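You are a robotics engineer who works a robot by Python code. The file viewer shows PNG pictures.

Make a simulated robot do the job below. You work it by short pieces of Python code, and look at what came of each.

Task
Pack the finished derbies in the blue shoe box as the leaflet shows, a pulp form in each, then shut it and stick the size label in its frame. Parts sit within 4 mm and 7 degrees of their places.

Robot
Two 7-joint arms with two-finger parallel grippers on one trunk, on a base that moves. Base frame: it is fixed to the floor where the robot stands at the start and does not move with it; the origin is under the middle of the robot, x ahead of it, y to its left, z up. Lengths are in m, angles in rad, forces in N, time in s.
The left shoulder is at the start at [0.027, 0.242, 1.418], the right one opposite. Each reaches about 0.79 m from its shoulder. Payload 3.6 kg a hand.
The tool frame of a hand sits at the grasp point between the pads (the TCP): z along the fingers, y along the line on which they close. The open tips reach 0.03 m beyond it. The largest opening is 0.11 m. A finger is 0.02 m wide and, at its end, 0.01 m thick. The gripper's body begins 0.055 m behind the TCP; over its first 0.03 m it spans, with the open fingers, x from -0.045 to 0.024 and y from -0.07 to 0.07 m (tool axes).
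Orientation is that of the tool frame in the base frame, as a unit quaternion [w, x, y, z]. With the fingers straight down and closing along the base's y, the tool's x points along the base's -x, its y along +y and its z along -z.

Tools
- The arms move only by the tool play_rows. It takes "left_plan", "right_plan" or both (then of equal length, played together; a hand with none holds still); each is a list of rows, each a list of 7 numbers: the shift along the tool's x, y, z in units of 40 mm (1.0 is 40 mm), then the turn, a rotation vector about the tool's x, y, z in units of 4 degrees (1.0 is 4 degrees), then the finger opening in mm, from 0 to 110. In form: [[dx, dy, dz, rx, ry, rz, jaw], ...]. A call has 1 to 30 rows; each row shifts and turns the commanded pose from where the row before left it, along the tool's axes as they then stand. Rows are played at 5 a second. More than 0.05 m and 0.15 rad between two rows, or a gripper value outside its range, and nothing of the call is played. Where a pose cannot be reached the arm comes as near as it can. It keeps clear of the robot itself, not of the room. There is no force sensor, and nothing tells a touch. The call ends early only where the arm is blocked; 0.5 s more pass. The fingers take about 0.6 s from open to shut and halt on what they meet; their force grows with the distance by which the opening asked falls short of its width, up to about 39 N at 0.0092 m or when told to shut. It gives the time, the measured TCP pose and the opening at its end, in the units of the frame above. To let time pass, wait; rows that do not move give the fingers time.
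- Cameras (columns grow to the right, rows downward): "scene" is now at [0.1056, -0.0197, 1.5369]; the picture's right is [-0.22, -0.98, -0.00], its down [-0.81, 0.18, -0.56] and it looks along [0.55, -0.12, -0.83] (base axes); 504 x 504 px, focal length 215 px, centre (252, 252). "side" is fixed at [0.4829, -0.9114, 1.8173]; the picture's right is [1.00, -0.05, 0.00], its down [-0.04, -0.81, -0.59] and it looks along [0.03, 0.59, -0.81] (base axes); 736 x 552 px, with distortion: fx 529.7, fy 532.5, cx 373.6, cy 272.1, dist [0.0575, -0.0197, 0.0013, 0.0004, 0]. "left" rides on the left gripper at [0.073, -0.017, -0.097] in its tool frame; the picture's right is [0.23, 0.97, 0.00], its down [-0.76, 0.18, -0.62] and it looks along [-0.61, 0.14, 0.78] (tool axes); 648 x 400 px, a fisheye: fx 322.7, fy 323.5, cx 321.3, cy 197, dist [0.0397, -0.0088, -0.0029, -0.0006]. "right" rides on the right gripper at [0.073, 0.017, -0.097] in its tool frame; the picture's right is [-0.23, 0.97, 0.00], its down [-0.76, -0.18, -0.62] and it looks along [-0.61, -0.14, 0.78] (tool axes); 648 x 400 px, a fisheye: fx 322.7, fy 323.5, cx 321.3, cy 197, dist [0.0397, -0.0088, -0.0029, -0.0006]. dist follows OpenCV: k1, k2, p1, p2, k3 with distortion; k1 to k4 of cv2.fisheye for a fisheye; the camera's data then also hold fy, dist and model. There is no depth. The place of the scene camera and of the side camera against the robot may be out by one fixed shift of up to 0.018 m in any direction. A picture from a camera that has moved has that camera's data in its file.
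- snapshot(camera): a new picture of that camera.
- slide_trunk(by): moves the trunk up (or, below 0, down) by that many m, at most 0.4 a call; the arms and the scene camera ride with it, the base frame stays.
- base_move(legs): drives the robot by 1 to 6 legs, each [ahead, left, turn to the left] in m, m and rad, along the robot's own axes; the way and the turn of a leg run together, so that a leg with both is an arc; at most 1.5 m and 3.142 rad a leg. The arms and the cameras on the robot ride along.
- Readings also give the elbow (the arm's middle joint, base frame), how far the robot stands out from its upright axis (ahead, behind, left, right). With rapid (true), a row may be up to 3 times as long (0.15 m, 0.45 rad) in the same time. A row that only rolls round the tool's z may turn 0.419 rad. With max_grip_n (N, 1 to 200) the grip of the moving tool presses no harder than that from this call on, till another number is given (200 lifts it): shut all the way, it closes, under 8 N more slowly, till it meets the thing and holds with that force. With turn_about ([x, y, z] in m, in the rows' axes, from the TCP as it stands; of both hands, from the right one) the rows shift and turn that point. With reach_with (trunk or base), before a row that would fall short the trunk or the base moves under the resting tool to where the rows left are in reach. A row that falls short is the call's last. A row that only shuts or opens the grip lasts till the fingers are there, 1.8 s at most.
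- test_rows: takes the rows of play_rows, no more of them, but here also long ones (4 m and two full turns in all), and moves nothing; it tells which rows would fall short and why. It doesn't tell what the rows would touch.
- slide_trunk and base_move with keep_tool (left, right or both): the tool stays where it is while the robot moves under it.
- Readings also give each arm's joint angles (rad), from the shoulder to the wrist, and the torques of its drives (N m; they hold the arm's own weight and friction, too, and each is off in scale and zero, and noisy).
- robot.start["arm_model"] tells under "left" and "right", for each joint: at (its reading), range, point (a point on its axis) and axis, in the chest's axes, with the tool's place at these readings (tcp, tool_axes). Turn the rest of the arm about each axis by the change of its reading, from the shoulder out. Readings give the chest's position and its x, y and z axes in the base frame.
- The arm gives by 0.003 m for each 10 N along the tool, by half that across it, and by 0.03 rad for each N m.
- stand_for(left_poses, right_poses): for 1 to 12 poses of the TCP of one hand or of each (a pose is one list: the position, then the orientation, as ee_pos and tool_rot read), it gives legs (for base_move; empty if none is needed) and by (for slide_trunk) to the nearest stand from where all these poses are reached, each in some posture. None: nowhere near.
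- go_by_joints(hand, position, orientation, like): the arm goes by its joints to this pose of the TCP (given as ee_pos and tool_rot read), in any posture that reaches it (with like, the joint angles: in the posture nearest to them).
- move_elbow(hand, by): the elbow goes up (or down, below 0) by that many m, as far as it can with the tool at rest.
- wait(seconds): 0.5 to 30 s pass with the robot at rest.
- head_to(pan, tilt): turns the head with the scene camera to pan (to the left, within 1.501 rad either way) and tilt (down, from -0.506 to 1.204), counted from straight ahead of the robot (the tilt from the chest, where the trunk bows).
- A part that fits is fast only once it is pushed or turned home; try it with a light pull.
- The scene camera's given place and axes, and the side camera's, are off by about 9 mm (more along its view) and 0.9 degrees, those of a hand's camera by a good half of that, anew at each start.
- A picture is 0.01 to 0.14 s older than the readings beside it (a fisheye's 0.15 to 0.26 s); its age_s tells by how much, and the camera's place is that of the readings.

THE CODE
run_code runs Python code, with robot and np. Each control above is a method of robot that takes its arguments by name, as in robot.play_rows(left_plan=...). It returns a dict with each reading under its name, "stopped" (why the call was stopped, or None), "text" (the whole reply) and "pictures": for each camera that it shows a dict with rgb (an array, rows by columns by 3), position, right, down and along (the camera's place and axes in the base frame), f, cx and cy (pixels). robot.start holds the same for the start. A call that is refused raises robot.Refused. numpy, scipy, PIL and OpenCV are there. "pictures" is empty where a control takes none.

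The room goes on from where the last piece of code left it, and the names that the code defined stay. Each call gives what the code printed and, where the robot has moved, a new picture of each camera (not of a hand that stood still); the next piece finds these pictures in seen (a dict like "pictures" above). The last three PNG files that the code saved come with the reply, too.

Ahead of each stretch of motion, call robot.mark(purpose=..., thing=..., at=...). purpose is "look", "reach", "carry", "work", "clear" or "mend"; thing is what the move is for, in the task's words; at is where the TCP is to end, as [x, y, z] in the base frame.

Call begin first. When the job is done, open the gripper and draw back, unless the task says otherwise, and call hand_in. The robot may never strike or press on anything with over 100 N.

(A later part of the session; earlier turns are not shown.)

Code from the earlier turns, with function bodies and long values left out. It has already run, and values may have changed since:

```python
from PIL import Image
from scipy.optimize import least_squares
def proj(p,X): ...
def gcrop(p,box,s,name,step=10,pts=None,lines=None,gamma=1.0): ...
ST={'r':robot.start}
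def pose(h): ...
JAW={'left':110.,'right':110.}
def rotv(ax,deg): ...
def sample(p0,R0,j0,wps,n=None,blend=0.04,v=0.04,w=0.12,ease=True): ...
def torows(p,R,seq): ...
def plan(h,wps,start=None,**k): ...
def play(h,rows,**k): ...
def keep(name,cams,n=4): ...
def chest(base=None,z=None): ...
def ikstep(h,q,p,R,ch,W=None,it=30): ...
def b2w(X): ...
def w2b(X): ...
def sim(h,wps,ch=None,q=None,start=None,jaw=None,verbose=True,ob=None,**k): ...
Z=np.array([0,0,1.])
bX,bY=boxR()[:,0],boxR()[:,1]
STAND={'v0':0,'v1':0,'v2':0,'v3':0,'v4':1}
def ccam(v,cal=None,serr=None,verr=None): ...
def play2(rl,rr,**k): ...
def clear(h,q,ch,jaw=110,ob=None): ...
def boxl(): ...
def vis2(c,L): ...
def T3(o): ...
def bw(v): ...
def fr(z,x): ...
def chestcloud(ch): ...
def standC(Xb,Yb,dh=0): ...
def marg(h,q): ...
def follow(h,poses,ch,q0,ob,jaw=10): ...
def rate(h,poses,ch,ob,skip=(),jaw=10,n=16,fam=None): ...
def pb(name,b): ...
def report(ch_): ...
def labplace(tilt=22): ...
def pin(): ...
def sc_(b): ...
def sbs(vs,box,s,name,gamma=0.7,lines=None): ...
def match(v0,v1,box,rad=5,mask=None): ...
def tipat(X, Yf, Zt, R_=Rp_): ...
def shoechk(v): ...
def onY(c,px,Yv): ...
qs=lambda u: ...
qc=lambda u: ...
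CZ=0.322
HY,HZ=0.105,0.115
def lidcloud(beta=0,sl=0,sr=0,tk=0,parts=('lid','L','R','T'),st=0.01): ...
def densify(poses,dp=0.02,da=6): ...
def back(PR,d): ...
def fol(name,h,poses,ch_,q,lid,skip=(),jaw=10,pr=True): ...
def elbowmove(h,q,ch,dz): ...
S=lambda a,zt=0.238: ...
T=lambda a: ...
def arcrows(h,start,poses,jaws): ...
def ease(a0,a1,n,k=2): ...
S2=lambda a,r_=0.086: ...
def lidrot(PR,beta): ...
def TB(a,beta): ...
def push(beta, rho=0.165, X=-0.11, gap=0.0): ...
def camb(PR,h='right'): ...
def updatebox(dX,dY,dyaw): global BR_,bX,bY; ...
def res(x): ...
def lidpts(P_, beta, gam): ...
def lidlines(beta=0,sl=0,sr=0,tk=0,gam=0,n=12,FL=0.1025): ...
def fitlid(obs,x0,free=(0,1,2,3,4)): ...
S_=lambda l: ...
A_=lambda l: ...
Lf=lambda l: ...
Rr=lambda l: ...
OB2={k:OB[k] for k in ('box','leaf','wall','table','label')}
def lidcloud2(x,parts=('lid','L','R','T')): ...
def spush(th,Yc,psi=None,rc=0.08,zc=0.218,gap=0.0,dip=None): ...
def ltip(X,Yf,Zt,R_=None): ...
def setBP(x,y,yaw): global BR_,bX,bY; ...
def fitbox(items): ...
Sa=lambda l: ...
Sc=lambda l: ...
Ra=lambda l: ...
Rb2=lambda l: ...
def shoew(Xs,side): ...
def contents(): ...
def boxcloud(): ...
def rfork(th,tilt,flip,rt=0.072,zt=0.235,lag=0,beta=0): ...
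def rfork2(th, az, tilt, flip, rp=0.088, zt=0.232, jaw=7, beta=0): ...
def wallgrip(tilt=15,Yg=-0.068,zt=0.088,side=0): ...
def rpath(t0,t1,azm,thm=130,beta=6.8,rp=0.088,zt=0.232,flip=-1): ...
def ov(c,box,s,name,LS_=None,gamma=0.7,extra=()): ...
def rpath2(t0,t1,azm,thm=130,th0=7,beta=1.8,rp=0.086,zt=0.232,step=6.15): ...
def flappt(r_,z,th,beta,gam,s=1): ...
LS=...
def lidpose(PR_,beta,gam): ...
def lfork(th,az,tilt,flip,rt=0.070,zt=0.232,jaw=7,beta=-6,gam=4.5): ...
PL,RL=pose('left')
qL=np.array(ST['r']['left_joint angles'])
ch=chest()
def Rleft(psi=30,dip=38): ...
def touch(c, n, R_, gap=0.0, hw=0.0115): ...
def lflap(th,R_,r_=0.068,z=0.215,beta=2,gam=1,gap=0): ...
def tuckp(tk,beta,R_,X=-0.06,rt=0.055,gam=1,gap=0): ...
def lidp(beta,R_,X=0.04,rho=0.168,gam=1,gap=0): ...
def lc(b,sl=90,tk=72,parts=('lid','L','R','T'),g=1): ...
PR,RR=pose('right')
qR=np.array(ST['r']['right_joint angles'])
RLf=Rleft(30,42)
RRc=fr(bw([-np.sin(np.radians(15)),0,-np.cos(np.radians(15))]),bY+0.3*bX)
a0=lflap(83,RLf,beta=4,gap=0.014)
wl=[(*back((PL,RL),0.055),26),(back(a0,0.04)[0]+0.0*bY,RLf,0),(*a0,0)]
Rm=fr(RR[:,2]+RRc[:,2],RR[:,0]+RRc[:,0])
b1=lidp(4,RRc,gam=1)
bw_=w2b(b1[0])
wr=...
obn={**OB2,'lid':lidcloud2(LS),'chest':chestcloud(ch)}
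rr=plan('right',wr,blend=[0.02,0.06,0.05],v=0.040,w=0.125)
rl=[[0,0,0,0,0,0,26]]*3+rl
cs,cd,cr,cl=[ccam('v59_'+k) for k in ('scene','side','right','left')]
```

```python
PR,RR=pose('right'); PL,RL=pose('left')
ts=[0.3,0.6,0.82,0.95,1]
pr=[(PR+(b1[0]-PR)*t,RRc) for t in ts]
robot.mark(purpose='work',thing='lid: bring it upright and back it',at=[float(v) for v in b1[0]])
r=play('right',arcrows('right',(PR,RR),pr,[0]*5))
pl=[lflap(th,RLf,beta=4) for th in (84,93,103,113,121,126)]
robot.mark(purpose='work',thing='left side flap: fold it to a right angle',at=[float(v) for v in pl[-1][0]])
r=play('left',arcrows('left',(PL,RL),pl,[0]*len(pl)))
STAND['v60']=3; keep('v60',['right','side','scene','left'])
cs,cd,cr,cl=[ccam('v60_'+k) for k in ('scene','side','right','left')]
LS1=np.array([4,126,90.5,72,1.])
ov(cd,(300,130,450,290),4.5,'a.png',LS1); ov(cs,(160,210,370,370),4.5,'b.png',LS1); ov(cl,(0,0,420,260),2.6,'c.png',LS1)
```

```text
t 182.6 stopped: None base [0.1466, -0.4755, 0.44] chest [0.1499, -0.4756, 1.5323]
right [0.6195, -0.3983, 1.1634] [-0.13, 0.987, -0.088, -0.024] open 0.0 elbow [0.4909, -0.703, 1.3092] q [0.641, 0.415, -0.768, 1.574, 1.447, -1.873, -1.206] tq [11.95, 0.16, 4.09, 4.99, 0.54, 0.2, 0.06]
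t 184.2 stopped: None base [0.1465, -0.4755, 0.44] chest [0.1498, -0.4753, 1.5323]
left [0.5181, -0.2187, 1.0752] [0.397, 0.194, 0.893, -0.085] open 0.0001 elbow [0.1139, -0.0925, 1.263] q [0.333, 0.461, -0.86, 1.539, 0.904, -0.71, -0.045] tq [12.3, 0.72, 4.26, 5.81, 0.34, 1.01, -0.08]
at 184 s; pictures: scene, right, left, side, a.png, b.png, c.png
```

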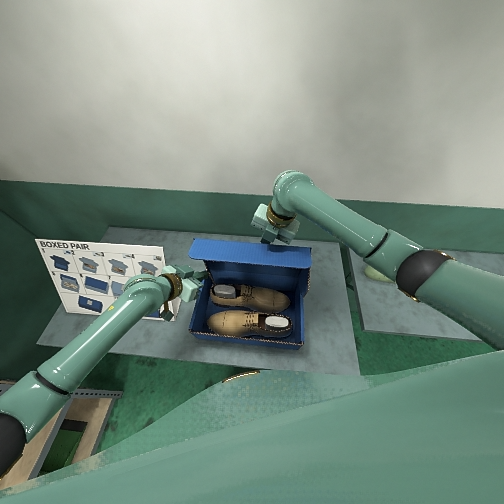

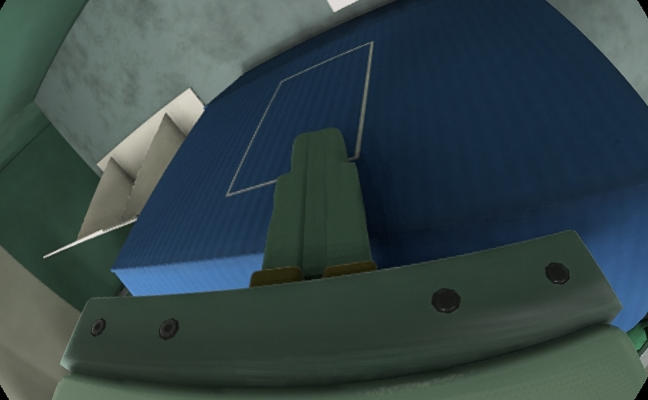

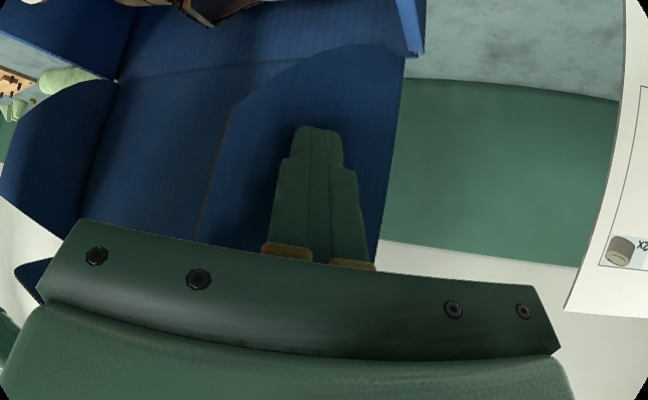

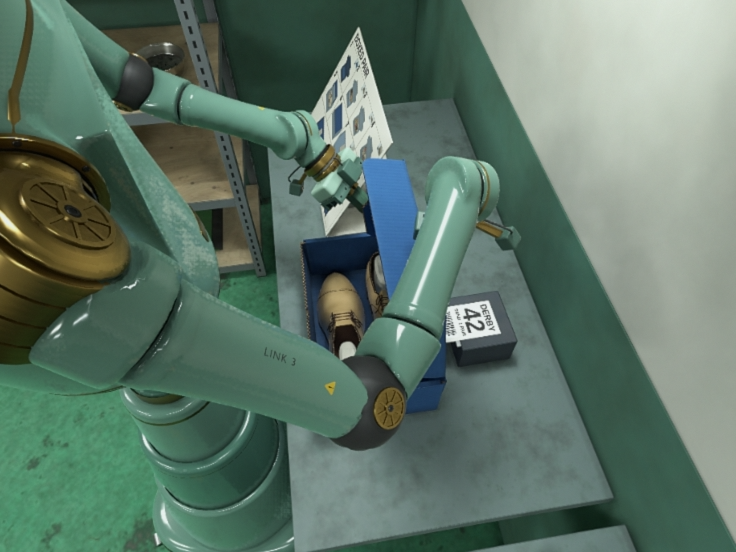

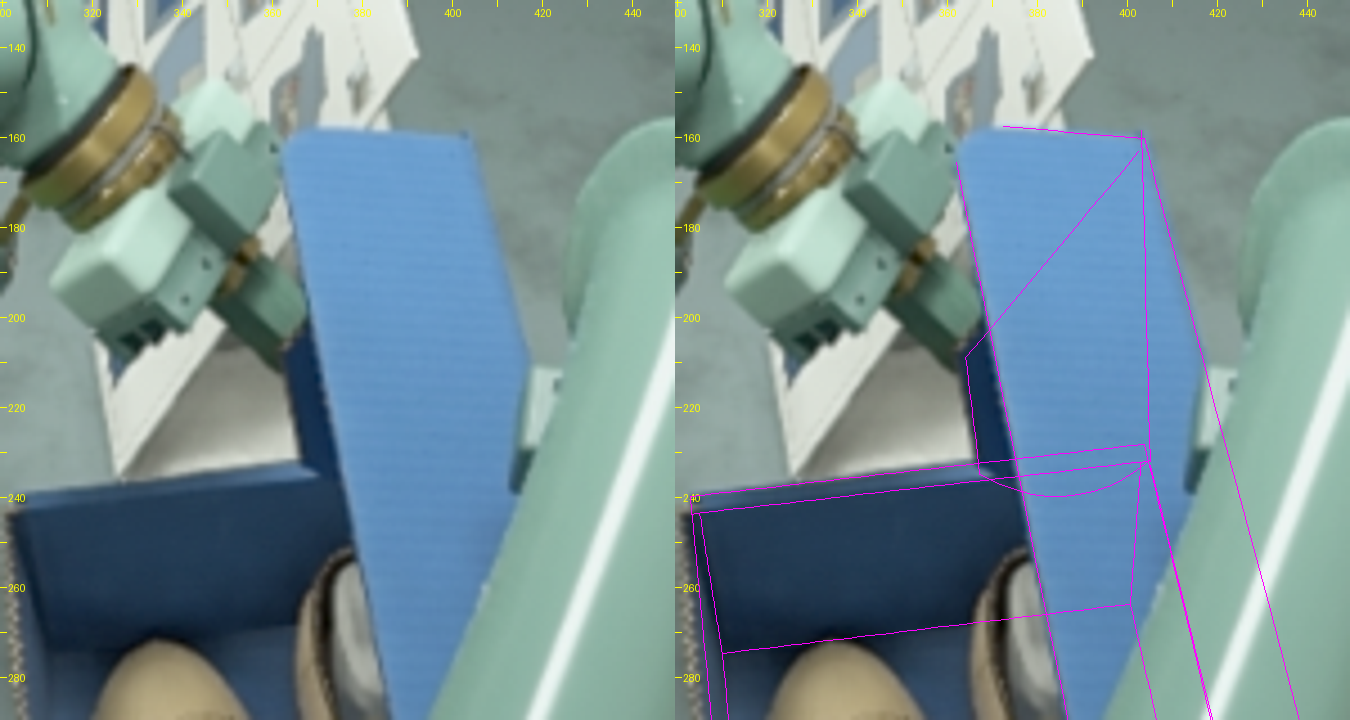

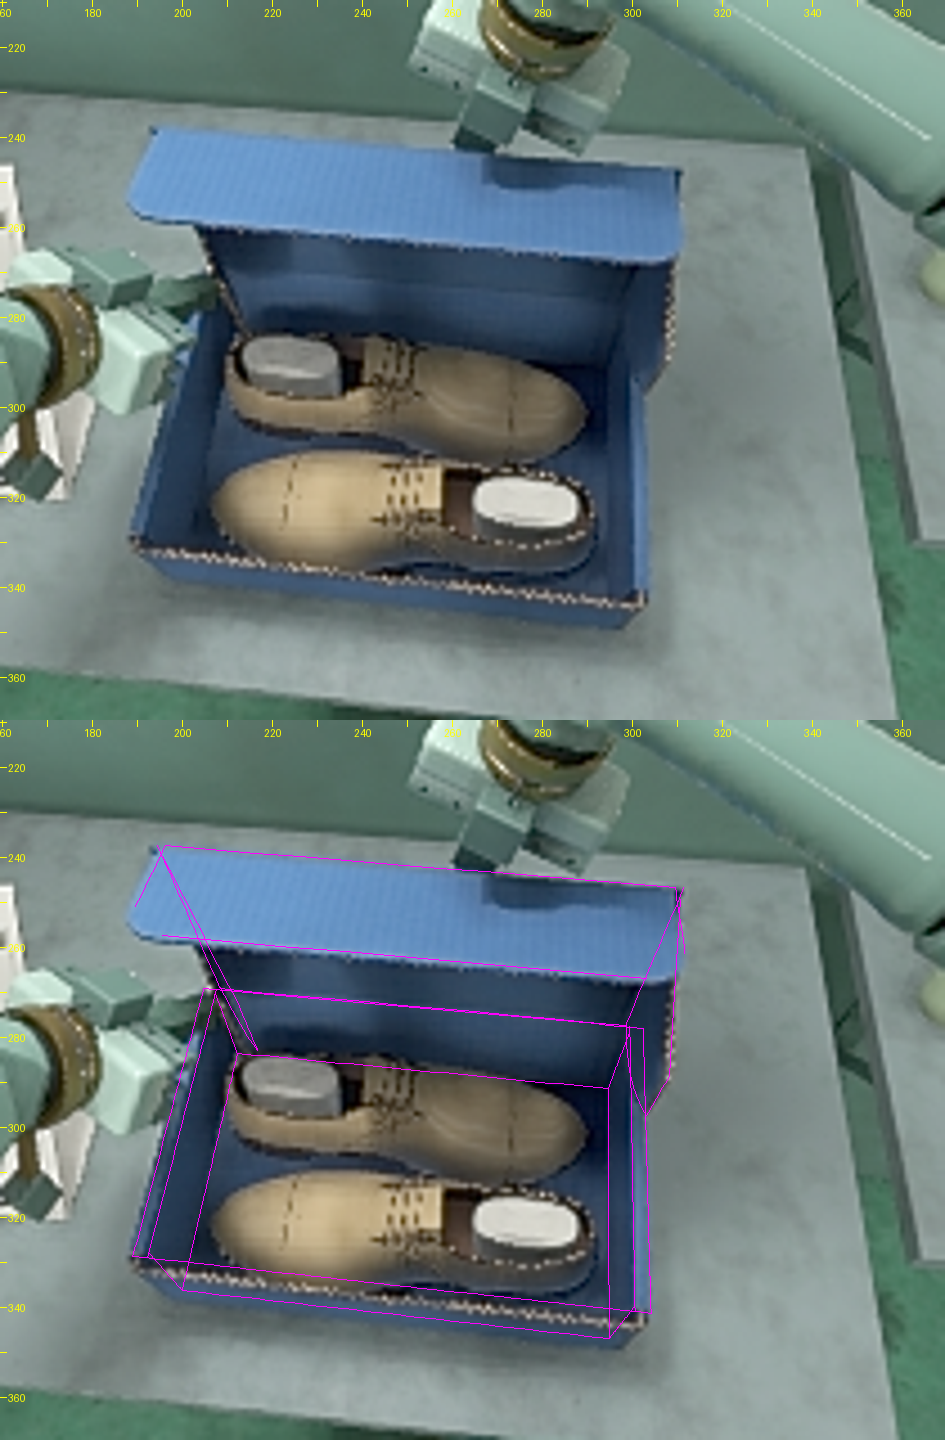

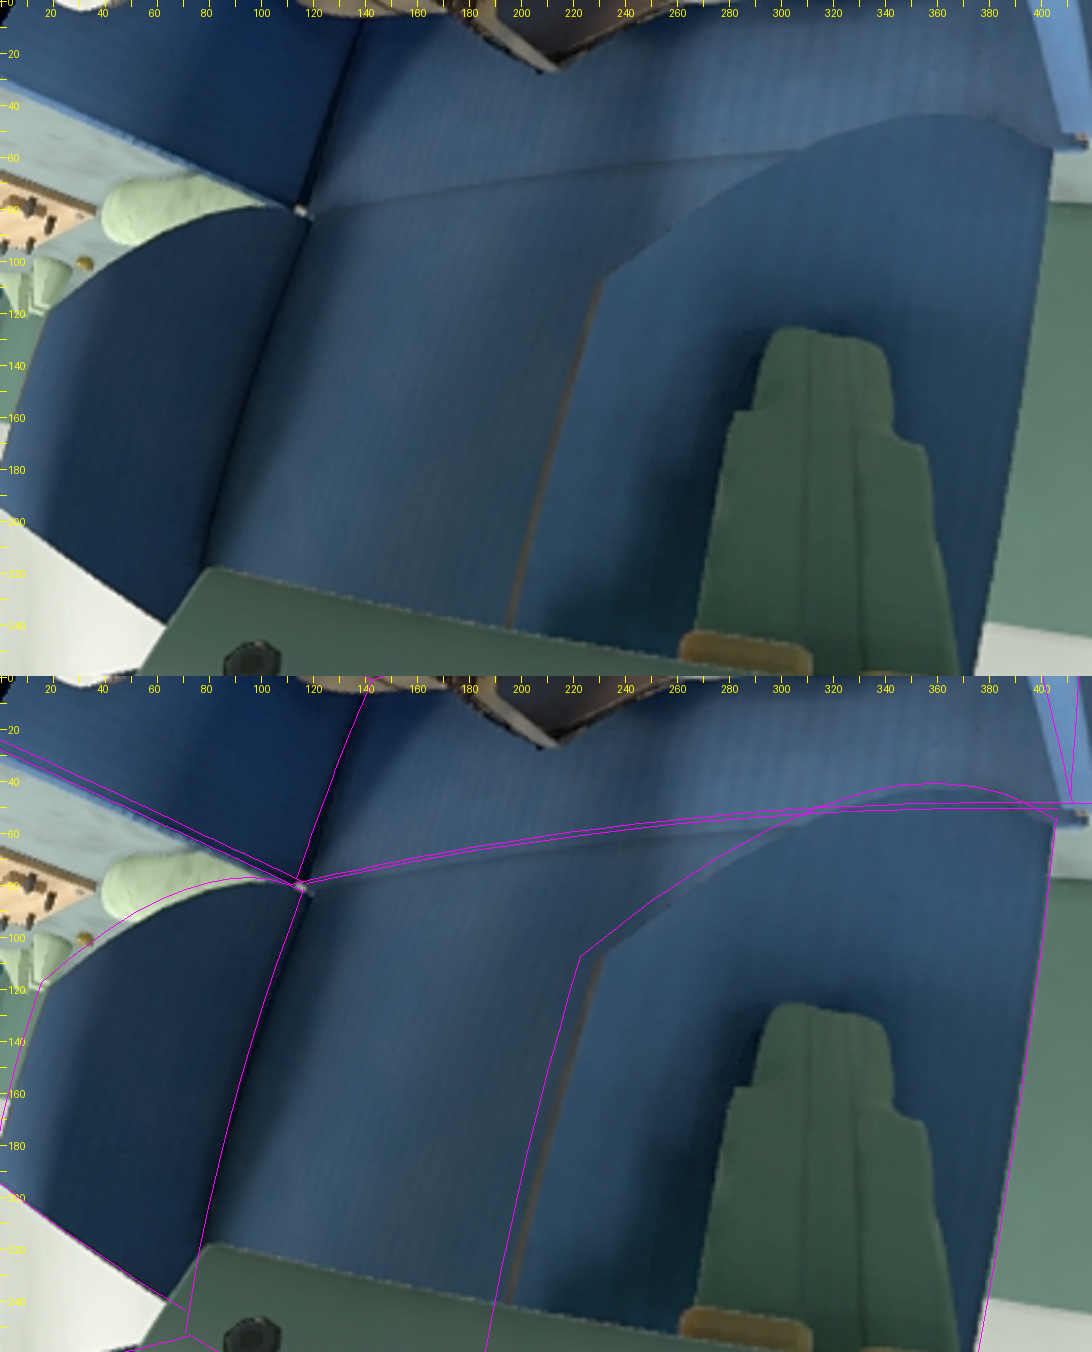

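```python
LS60=fitlid([(cd,'Tcr',[(404.5,161),(416.5,207)],0.5),(cl,('Ltip',-1),(230,107),0.4),(cl,'Ltip',[(196,239)],0.4),(cd,('Ltip',0),(362.5,206.5),1),(cd,('Ltip',-1),(366.5,233),1),(cs,('Ltip',-1),(214,284),.7),(cl,'H',[(140,77),(220,64),(300,58)],0.5),(cl,('Rtip',-1),(17.5,119.5),.4),(cd,'Ttop',[(363.5,170),(373,220),(383,275)],0.5),(cs,'Ttop',[(220,260.5),(290,267)],1),(cs,'Tcr',[(220,239.7),(300,246.5)],1)],[4,122,90,72,3])
```

```text
beta,sl,sr,tk,gam [  4.4 122.4  88.8  75.8   2.5] res [ 0.1  0.3  0.4 -1.2 -0.4  0.3  0.8 -0.3  0.3  0.7 -0.5 -0.5 -0.6 -1.5
 -0.2 -0.8 -0.4 -0.2  0.3 -0.2  0.2  0.7  1.1]
at 184 s; pictures: none, as the robot has not moved
```

```python
PL,RL=pose('left')
d0=PL-pl[-1][0]; print(np.round(d0,4))
pl2=[lflap(th,RLf,beta=4) for th in (131,134.5,134.5)]
r=play('left',arcrows('left',pl[-1],pl2,[0]*3))
keep('v61',['left','side']); STAND['v61']=3
pl3=[lflap(th,RLf,beta=4,r_=r_) for th,r_ in ((128,0.068),(117,0.069),(105,0.072),(94,0.08))]+[back(lflap(86,RLf,beta=4,r_=0.092),0.012)]
robot.mark(purpose='clear',thing='left side flap: let it spring back',at=[float(v) for v in pl3[-1][0]])
r=play('left',arcrows('left',pl2[-1],pl3,[0]*len(pl3)))
STAND['v62']=3; keep('v62',['right','side','scene','left'])
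cs,cd,cr,cl=[ccam('v62_'+k) for k in ('scene','side','right','left')]
LS1=np.array([4.4,90,90,74,2.5])
ov(cd,(300,130,450,290),4.5,'a.png',LS1); ov(cs,(160,210,370,370),4.5,'b.png',LS1); ov(cl,(0,0,420,260),2.6,'c.png',LS1)
```

```text
[ 0.0004  0.0002 -0.0003]
t 185.1 stopped: None base [0.1465, -0.4755, 0.44] chest [0.1498, -0.4752, 1.5323]
left [0.5245, -0.2251, 1.0755] [0.396, 0.195, 0.893, -0.085] open 0.0001 elbow [0.1224, -0.1008, 1.2664] q [0.342, 0.435, -0.862, 1.525, 0.888, -0.723, -0.033] tq [11.7, -0.35, 4.91, 6.53, 0.25, 1.03, 0.01]
t 186.7 stopped: None base [0.1465, -0.4755, 0.44] chest [0.1503, -0.4755, 1.5323]
left [0.4706, -0.1709, 1.0798] [0.397, 0.192, 0.893, -0.084] open 0.0001 elbow [0.071, -0.0504, 1.2878] q [0.278, 0.66, -0.859, 1.655, 1.016, -0.63, -0.115] tq [10.45, 3.28, 4.89, 4.24, 0.19, 0.6, -0.08]
at 187 s; pictures: scene, left, side, a.png, b.png, c.png
```

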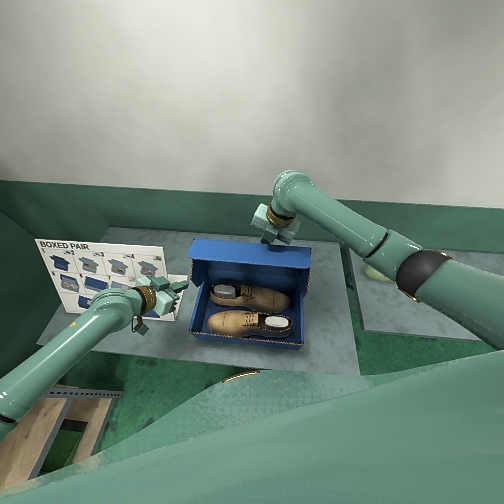

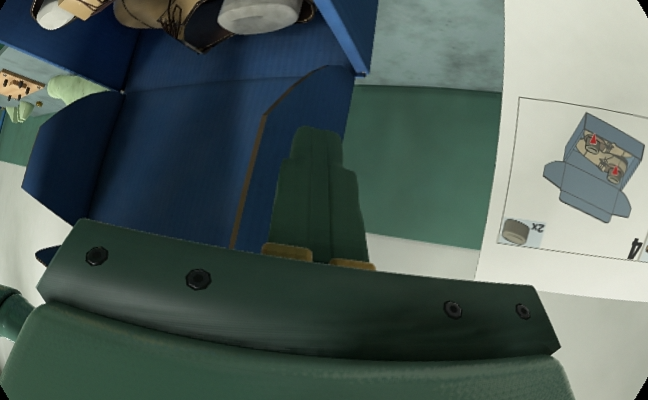

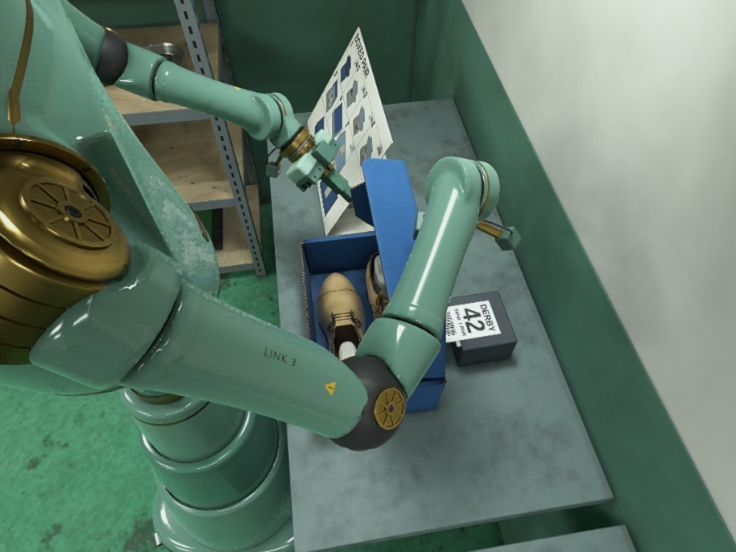

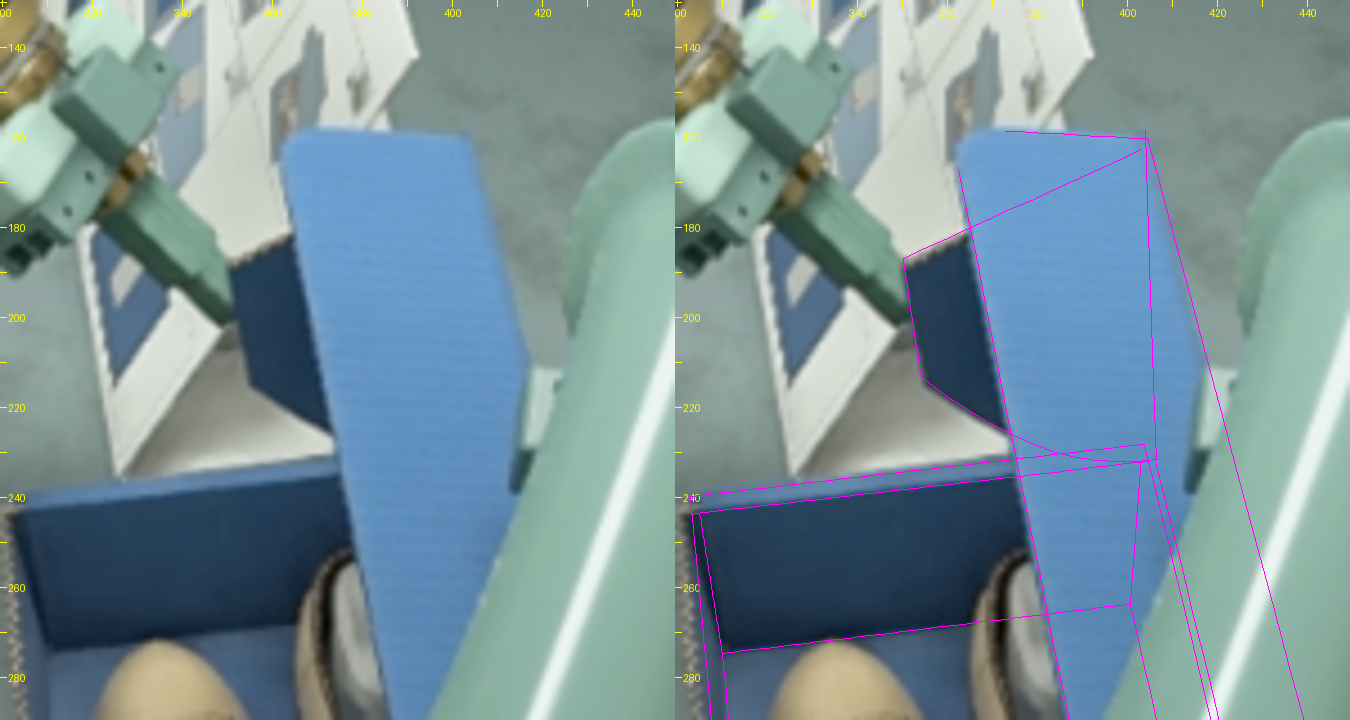

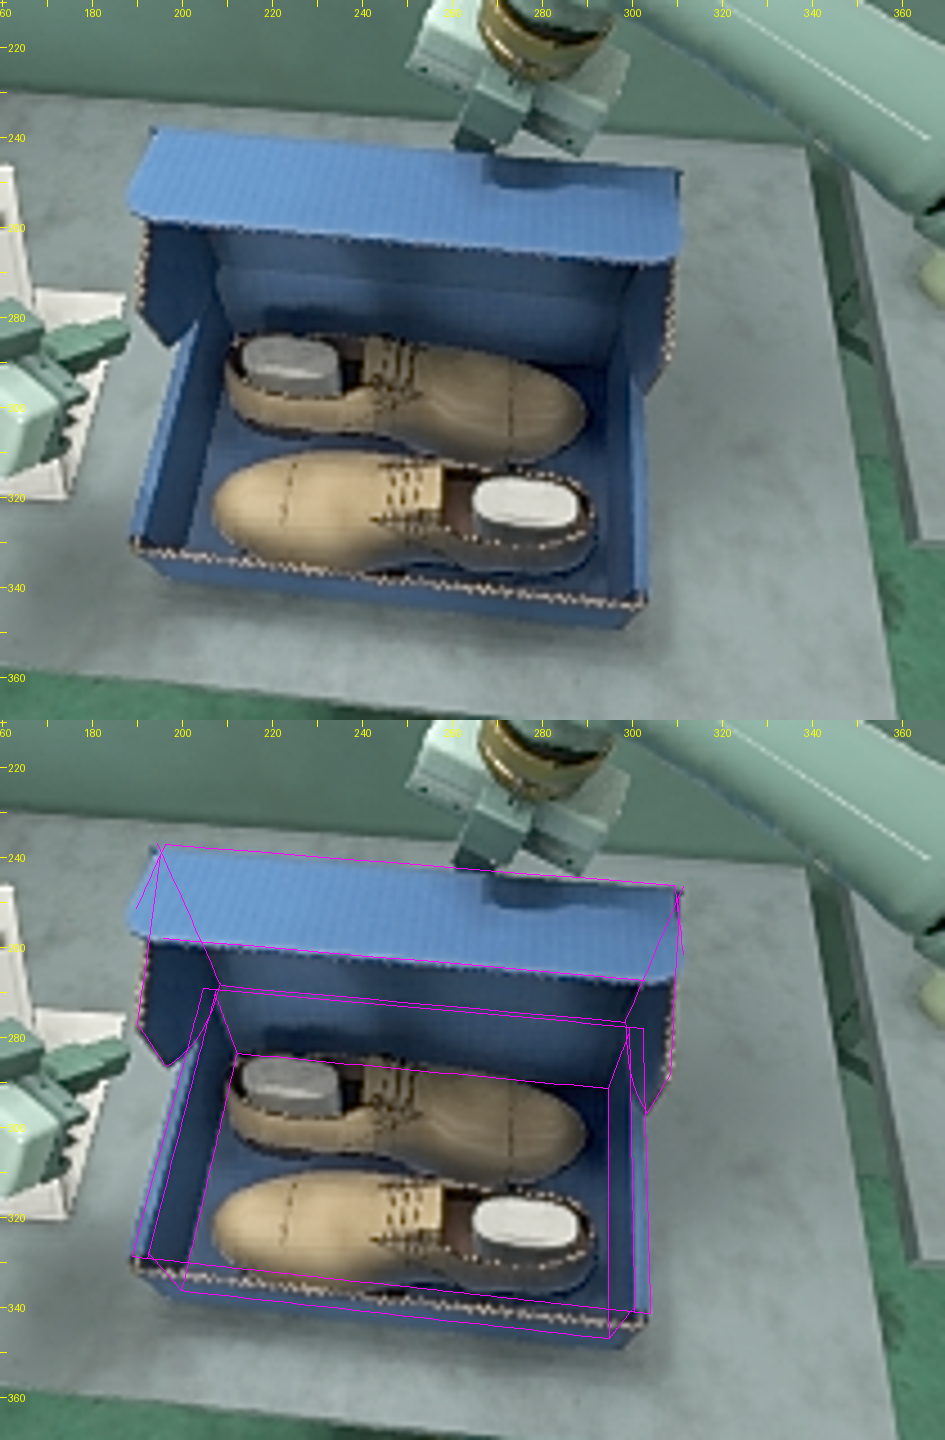

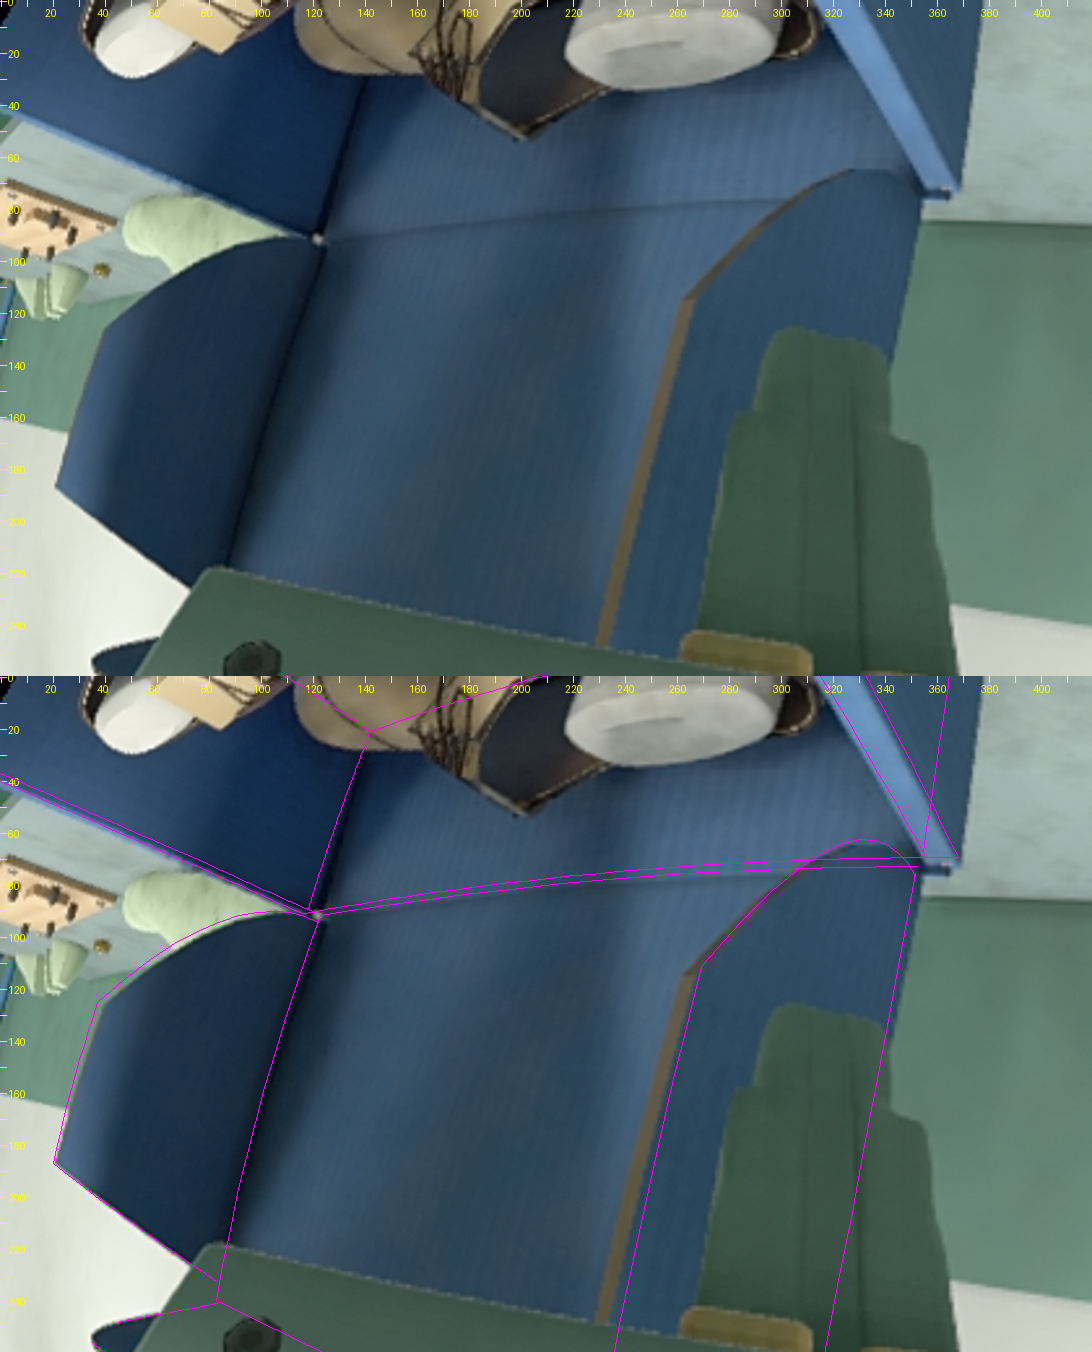

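```python
LS=np.array([4.4,91,90,74,2.5])
c1=ccam('v58_side'); c2=ccam('v52_right'); c3=ccam('v58_right')
a=gcrop(c1,(300,235,440,400),5,None,gamma=0.8,lines=vis2(c1,contents()+boxl()))
c4=ccam('v52_side'); b=gcrop(c4,(300,235,440,400),5,None,gamma=0.8,lines=vis2(c4,contents()+boxl()))
im=Image.new('RGB',(1400,825)); im.paste(a,(0,0)); im.paste(b,(700,0)); im.save('a.png')
gcrop(cs,(185,265,310,355),10,'b.png',gamma=0.8,lines=vis2(cs,contents()+boxl()))
gcrop(cr,(200,20,400,220),5,'c.png',gamma=0.6)
```

```text
at 187 s; pictures: a.png, b.png, c.png
```

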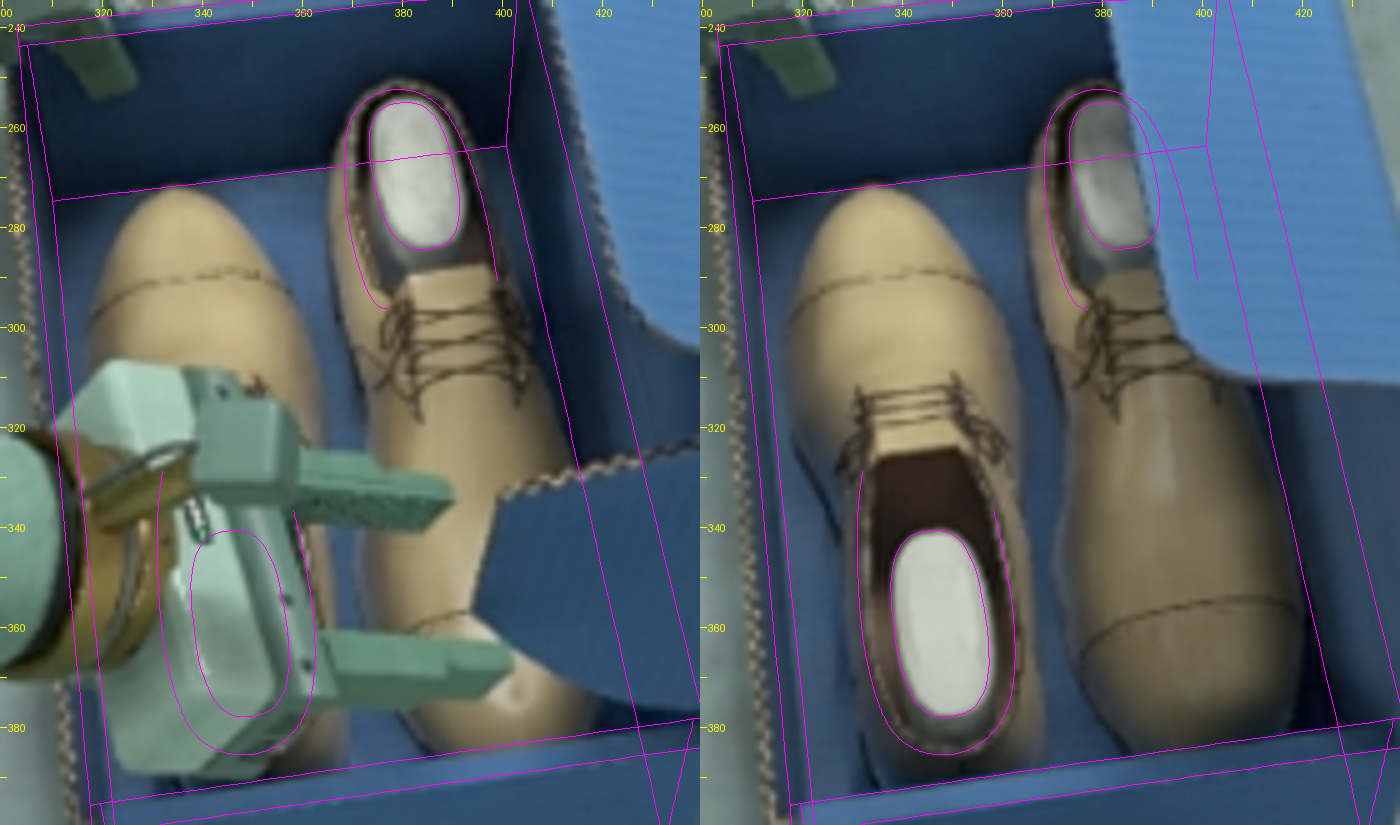

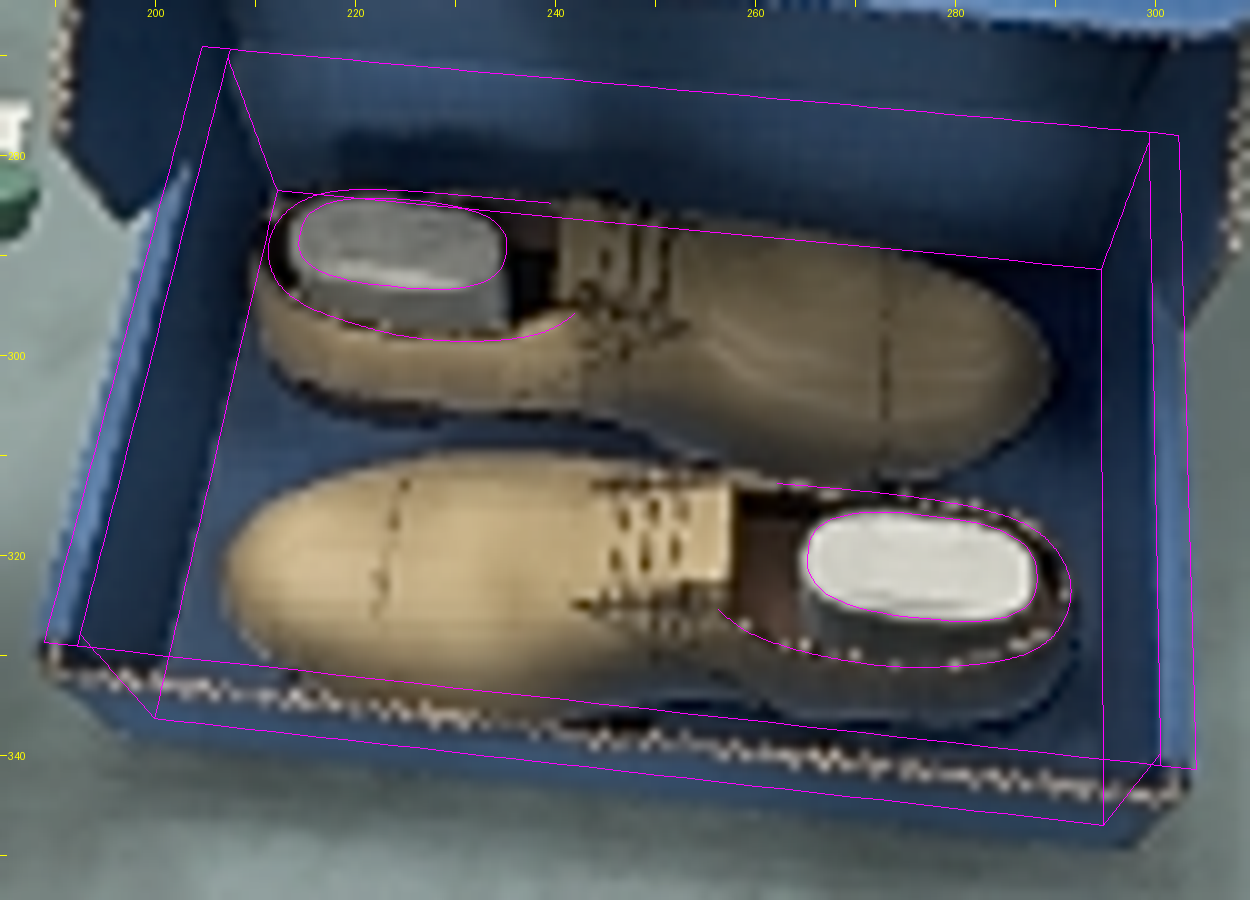

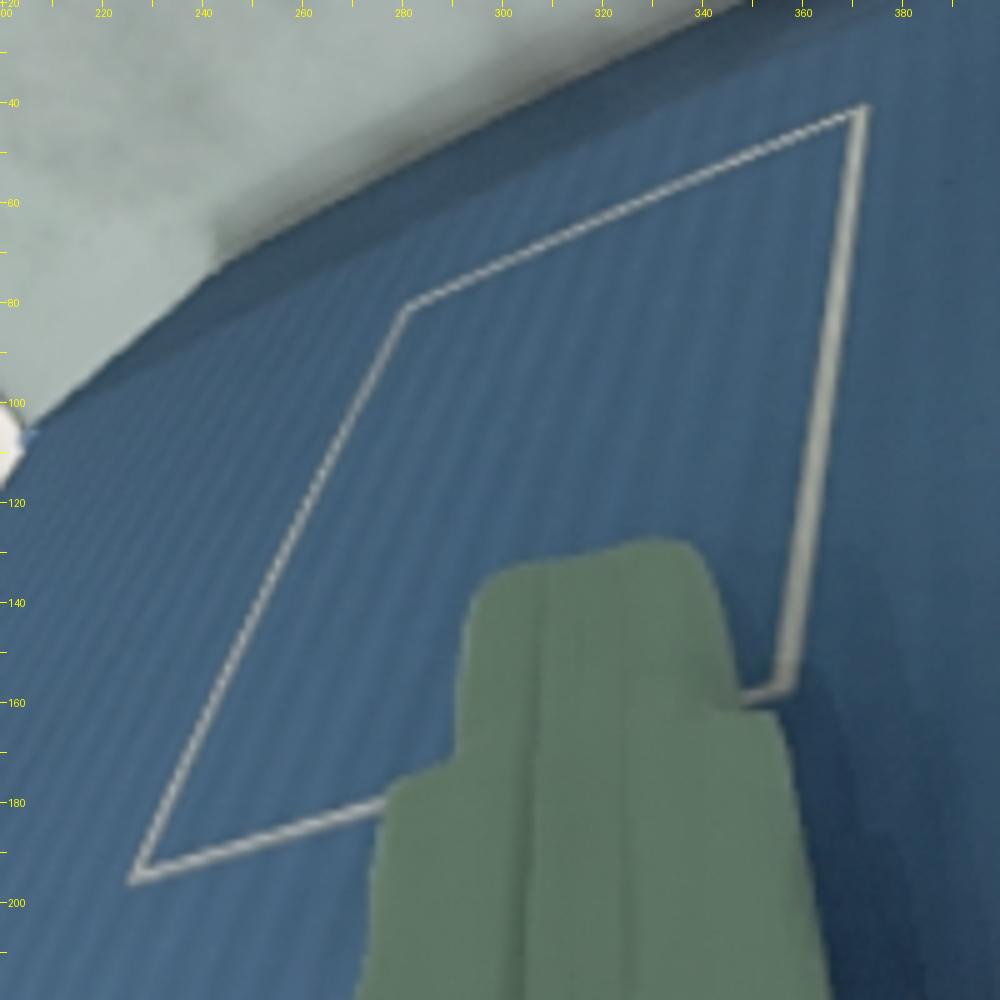

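```python
def onlid(c,px,beta,gam):
    f=least_squares(lambda x:np.asarray(proj(c,lidpts(np.array([[x[0],0.1068,x[1]]]),beta,gam)[0])).ravel()-px,[0,0.22]); return f.x[0],f.x[1]-HZ
for px in [(281.2,80.8),(371.2,41.8),(356.2,157.7),(227.3,194.8)]: print(np.round(onlid(cr,px,4.4,2.5),4))
PL,RL=pose('left'); PR,RR=pose('right'); qL=np.array(ST['r']['left_joint angles']); qR=np.array(ST['r']['right_joint angles']); ch=chest()
B=32
t0=tuckp(74,B,RLf,gap=0.022); print(np.round(w2b(PL+0.03*RL[:,2]),3),np.round(w2b(t0[0]+0.03*RLf[:,2]),3))
wl=[(b2w(np.array([-0.175,-0.085,0.315])),RLf,0),(*t0,0)]
n=11
sl_=sample(PL,RL,0,wl,n=n,blend=0.07); bs=np.r_[4,4,ease(4,B,n-2)]
q=qL; q2=qR
for (P_,R_,_),b in zip(sl_,bs):
    q,e=ikstep('left',q,P_,R_,ch); W=clear('left',q,ch,3,{**OB2,'lid':lc(b,tk=74),'chest':chestcloud(ch)}); W.pop('upper-chest')
    q2,e=ikstep('right',q2,*lidp(b,RRc),ch)
    print(round(b,1),np.round(w2b(P_),3),sorted([(round(float(v),3),k) for k,v in W.items()])[:2])
```

```text
[-0.0502  0.0281]
[0.0374 0.0287]
[0.0411 0.1654]
[-0.0421  0.165 ]
[-0.19   0.003  0.208] [-0.049 -0.062  0.305]
4.0 [-0.199 -0.023  0.237] [(0.011, 'fing-lid'), (0.06, 'body-lid')]
4.0 [-0.193 -0.037  0.254] [(0.012, 'fing-lid'), (0.076, 'body-lid')]
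5.3 [-0.188 -0.05   0.271] [(0.017, 'fing-lid'), (0.081, 'body-lid')]
8.0 [-0.181 -0.063  0.288] [(0.025, 'fing-lid'), (0.085, 'body-lid')]
12.0 [-0.168 -0.074  0.302] [(0.037, 'fing-lid'), (0.087, 'body-lid')]
16.0 [-0.15  -0.081  0.313] [(0.024, 'fing-lid'), (0.084, 'body-lid')]
20.0 [-0.129 -0.083  0.319] [(0.011, 'fing-lid'), (0.079, 'body-lid')]
24.0 [-0.107 -0.083  0.321] [(0.007, 'fing-lid'), (0.065, 'wrist-chest')]
28.0 [-0.085 -0.082  0.323] [(0.014, 'fing-lid'), (0.049, 'wrist-chest')]
30.7 [-0.068 -0.081  0.325] [(0.021, 'fing-lid'), (0.038, 'wrist-chest')]
32.0 [-0.06  -0.081  0.325] [(0.023, 'fing-lid'), (0.033, 'wrist-chest')]
at 187 s; pictures: none, as the robot has not moved
```

```python
B=34
t0=tuckp(74,B,RLf,gap=0.028,X=-0.065,rt=0.057)
wl=[(b2w(np.array([-0.20,-0.125,0.325])),RLf,0),(*t0,0)]
n=12
sl_=sample(PL,RL,0,wl,n=n,blend=0.07); bs=np.r_[4,4,ease(4,B,n-3),B]
q=qL
for (P_,R_,_),b in zip(sl_,bs):
    q,e=ikstep('left',q,P_,R_,ch); W=clear('left',q,ch,3,{**OB2,'lid':lc(b,tk=74),'chest':chestcloud(ch)}); W.pop('upper-chest')
    print(round(b,1),np.round(w2b(P_),3),sorted([(round(float(v),3),k) for k,v in W.items()])[:2])
rl=torows(PL,RL,sl_); pr=[lidp(b,RRc) for b in bs]; rr=arcrows('right',pr[0],pr,[0]*n)
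print(robot.test_rows(left_plan=rl,right_plan=rr)['text'])
```

```text
4.0 [-0.201 -0.026  0.236] [(0.014, 'fing-lid'), (0.063, 'body-lid')]
4.0 [-0.201 -0.043  0.252] [(0.022, 'fing-lid'), (0.084, 'body-lid')]
5.4 [-0.201 -0.061  0.268] [(0.033, 'fing-lid'), (0.096, 'body-lid')]
8.3 [-0.2   -0.079  0.284] [(0.043, 'fing-lid'), (0.105, 'body-lid')]
12.6 [-0.195 -0.096  0.3  ] [(0.06, 'fing-lid'), (0.113, 'body-lid')]
16.9 [-0.182 -0.108  0.314] [(0.05, 'fing-lid'), (0.114, 'wrist-chest')]
21.1 [-0.16  -0.112  0.322] [(0.035, 'fing-lid'), (0.092, 'wrist-chest')]
25.4 [-0.137 -0.109  0.325] [(0.028, 'fing-lid'), (0.073, 'wrist-chest')]
29.7 [-0.113 -0.103  0.325] [(0.024, 'fing-lid'), (0.056, 'wrist-chest')]
32.6 [-0.09  -0.098  0.324] [(0.029, 'fing-lid'), (0.042, 'wrist-chest')]
34.0 [-0.073 -0.093  0.324] [(0.03, 'fing-lid'), (0.032, 'wrist-chest')]
34.0 [-0.065 -0.091  0.324] [(0.028, 'wrist-chest'), (0.03, 'fing-lid')]
every row is in reach
at 187 s; pictures: scene, side
```

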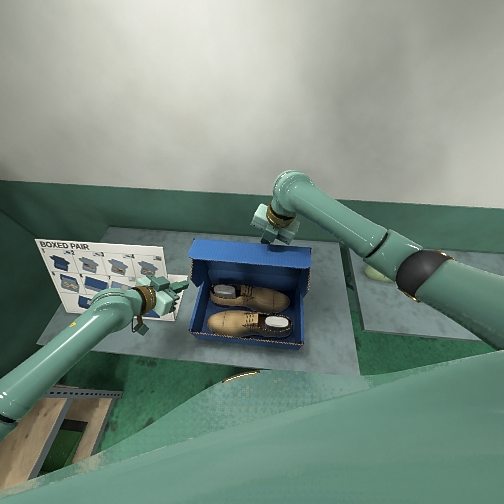

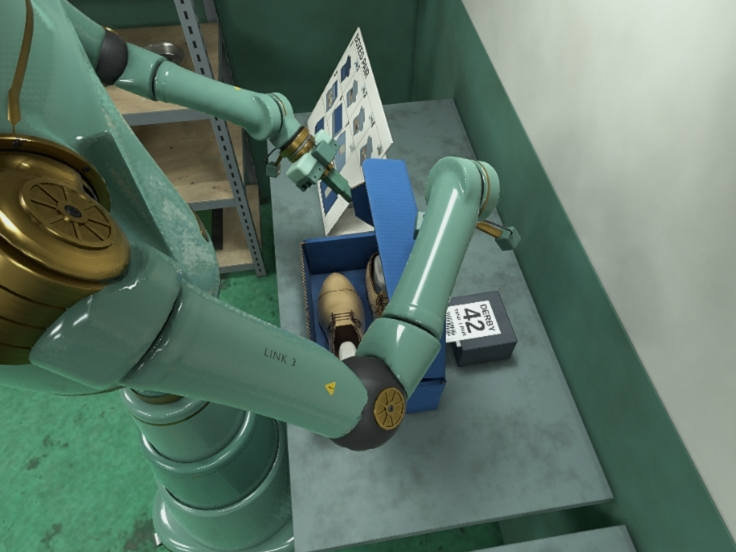

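```python
robot.mark(purpose='work',thing='lid: lower it so the side flaps enter; left hand to the tuck flap',at=[float(v) for v in pr[-1][0]])
r=play2(rl,rr)
STAND['v63']=3; keep('v63',['right','side','scene','left'])
cs,cd,cr,cl=[ccam('v63_'+k) for k in ('scene','side','right','left')]
LS1=np.array([34,91,90,74,1.])
ov(cd,(280,140,470,440),3.6,'a.png',LS1); ov(cs,(160,230,340,370),5,'b.png',LS1); ov(cl,(0,0,648,330),1.9,'c.png',LS1)
```

```text
t 189.6 stopped: None base [0.1465, -0.4755, 0.44] chest [0.1504, -0.475, 1.5337]
left [0.4093, -0.3148, 1.1778] [0.397, 0.194, 0.893, -0.085] open 0.0001 elbow [0.0338, -0.1172, 1.249] q [0.03, 0.504, -0.82, 2.239, 0.593, -1.203, 0.468] tq [6.38, 0.56, 2.71, 5.43, -0.01, 0.44, 0.02]
right [0.5393, -0.4052, 1.1369] [-0.131, 0.987, -0.088, -0.024] open 0.0 elbow [0.456, -0.7264, 1.2838] q [0.466, 0.454, -0.831, 1.815, 1.326, -1.847, -1.056] tq [8.26, 1.08, 3.14, 4.51, 0.4, 0.02, -0.02]
at 190 s; pictures: scene, right, left, side, a.png, b.png, c.png
```

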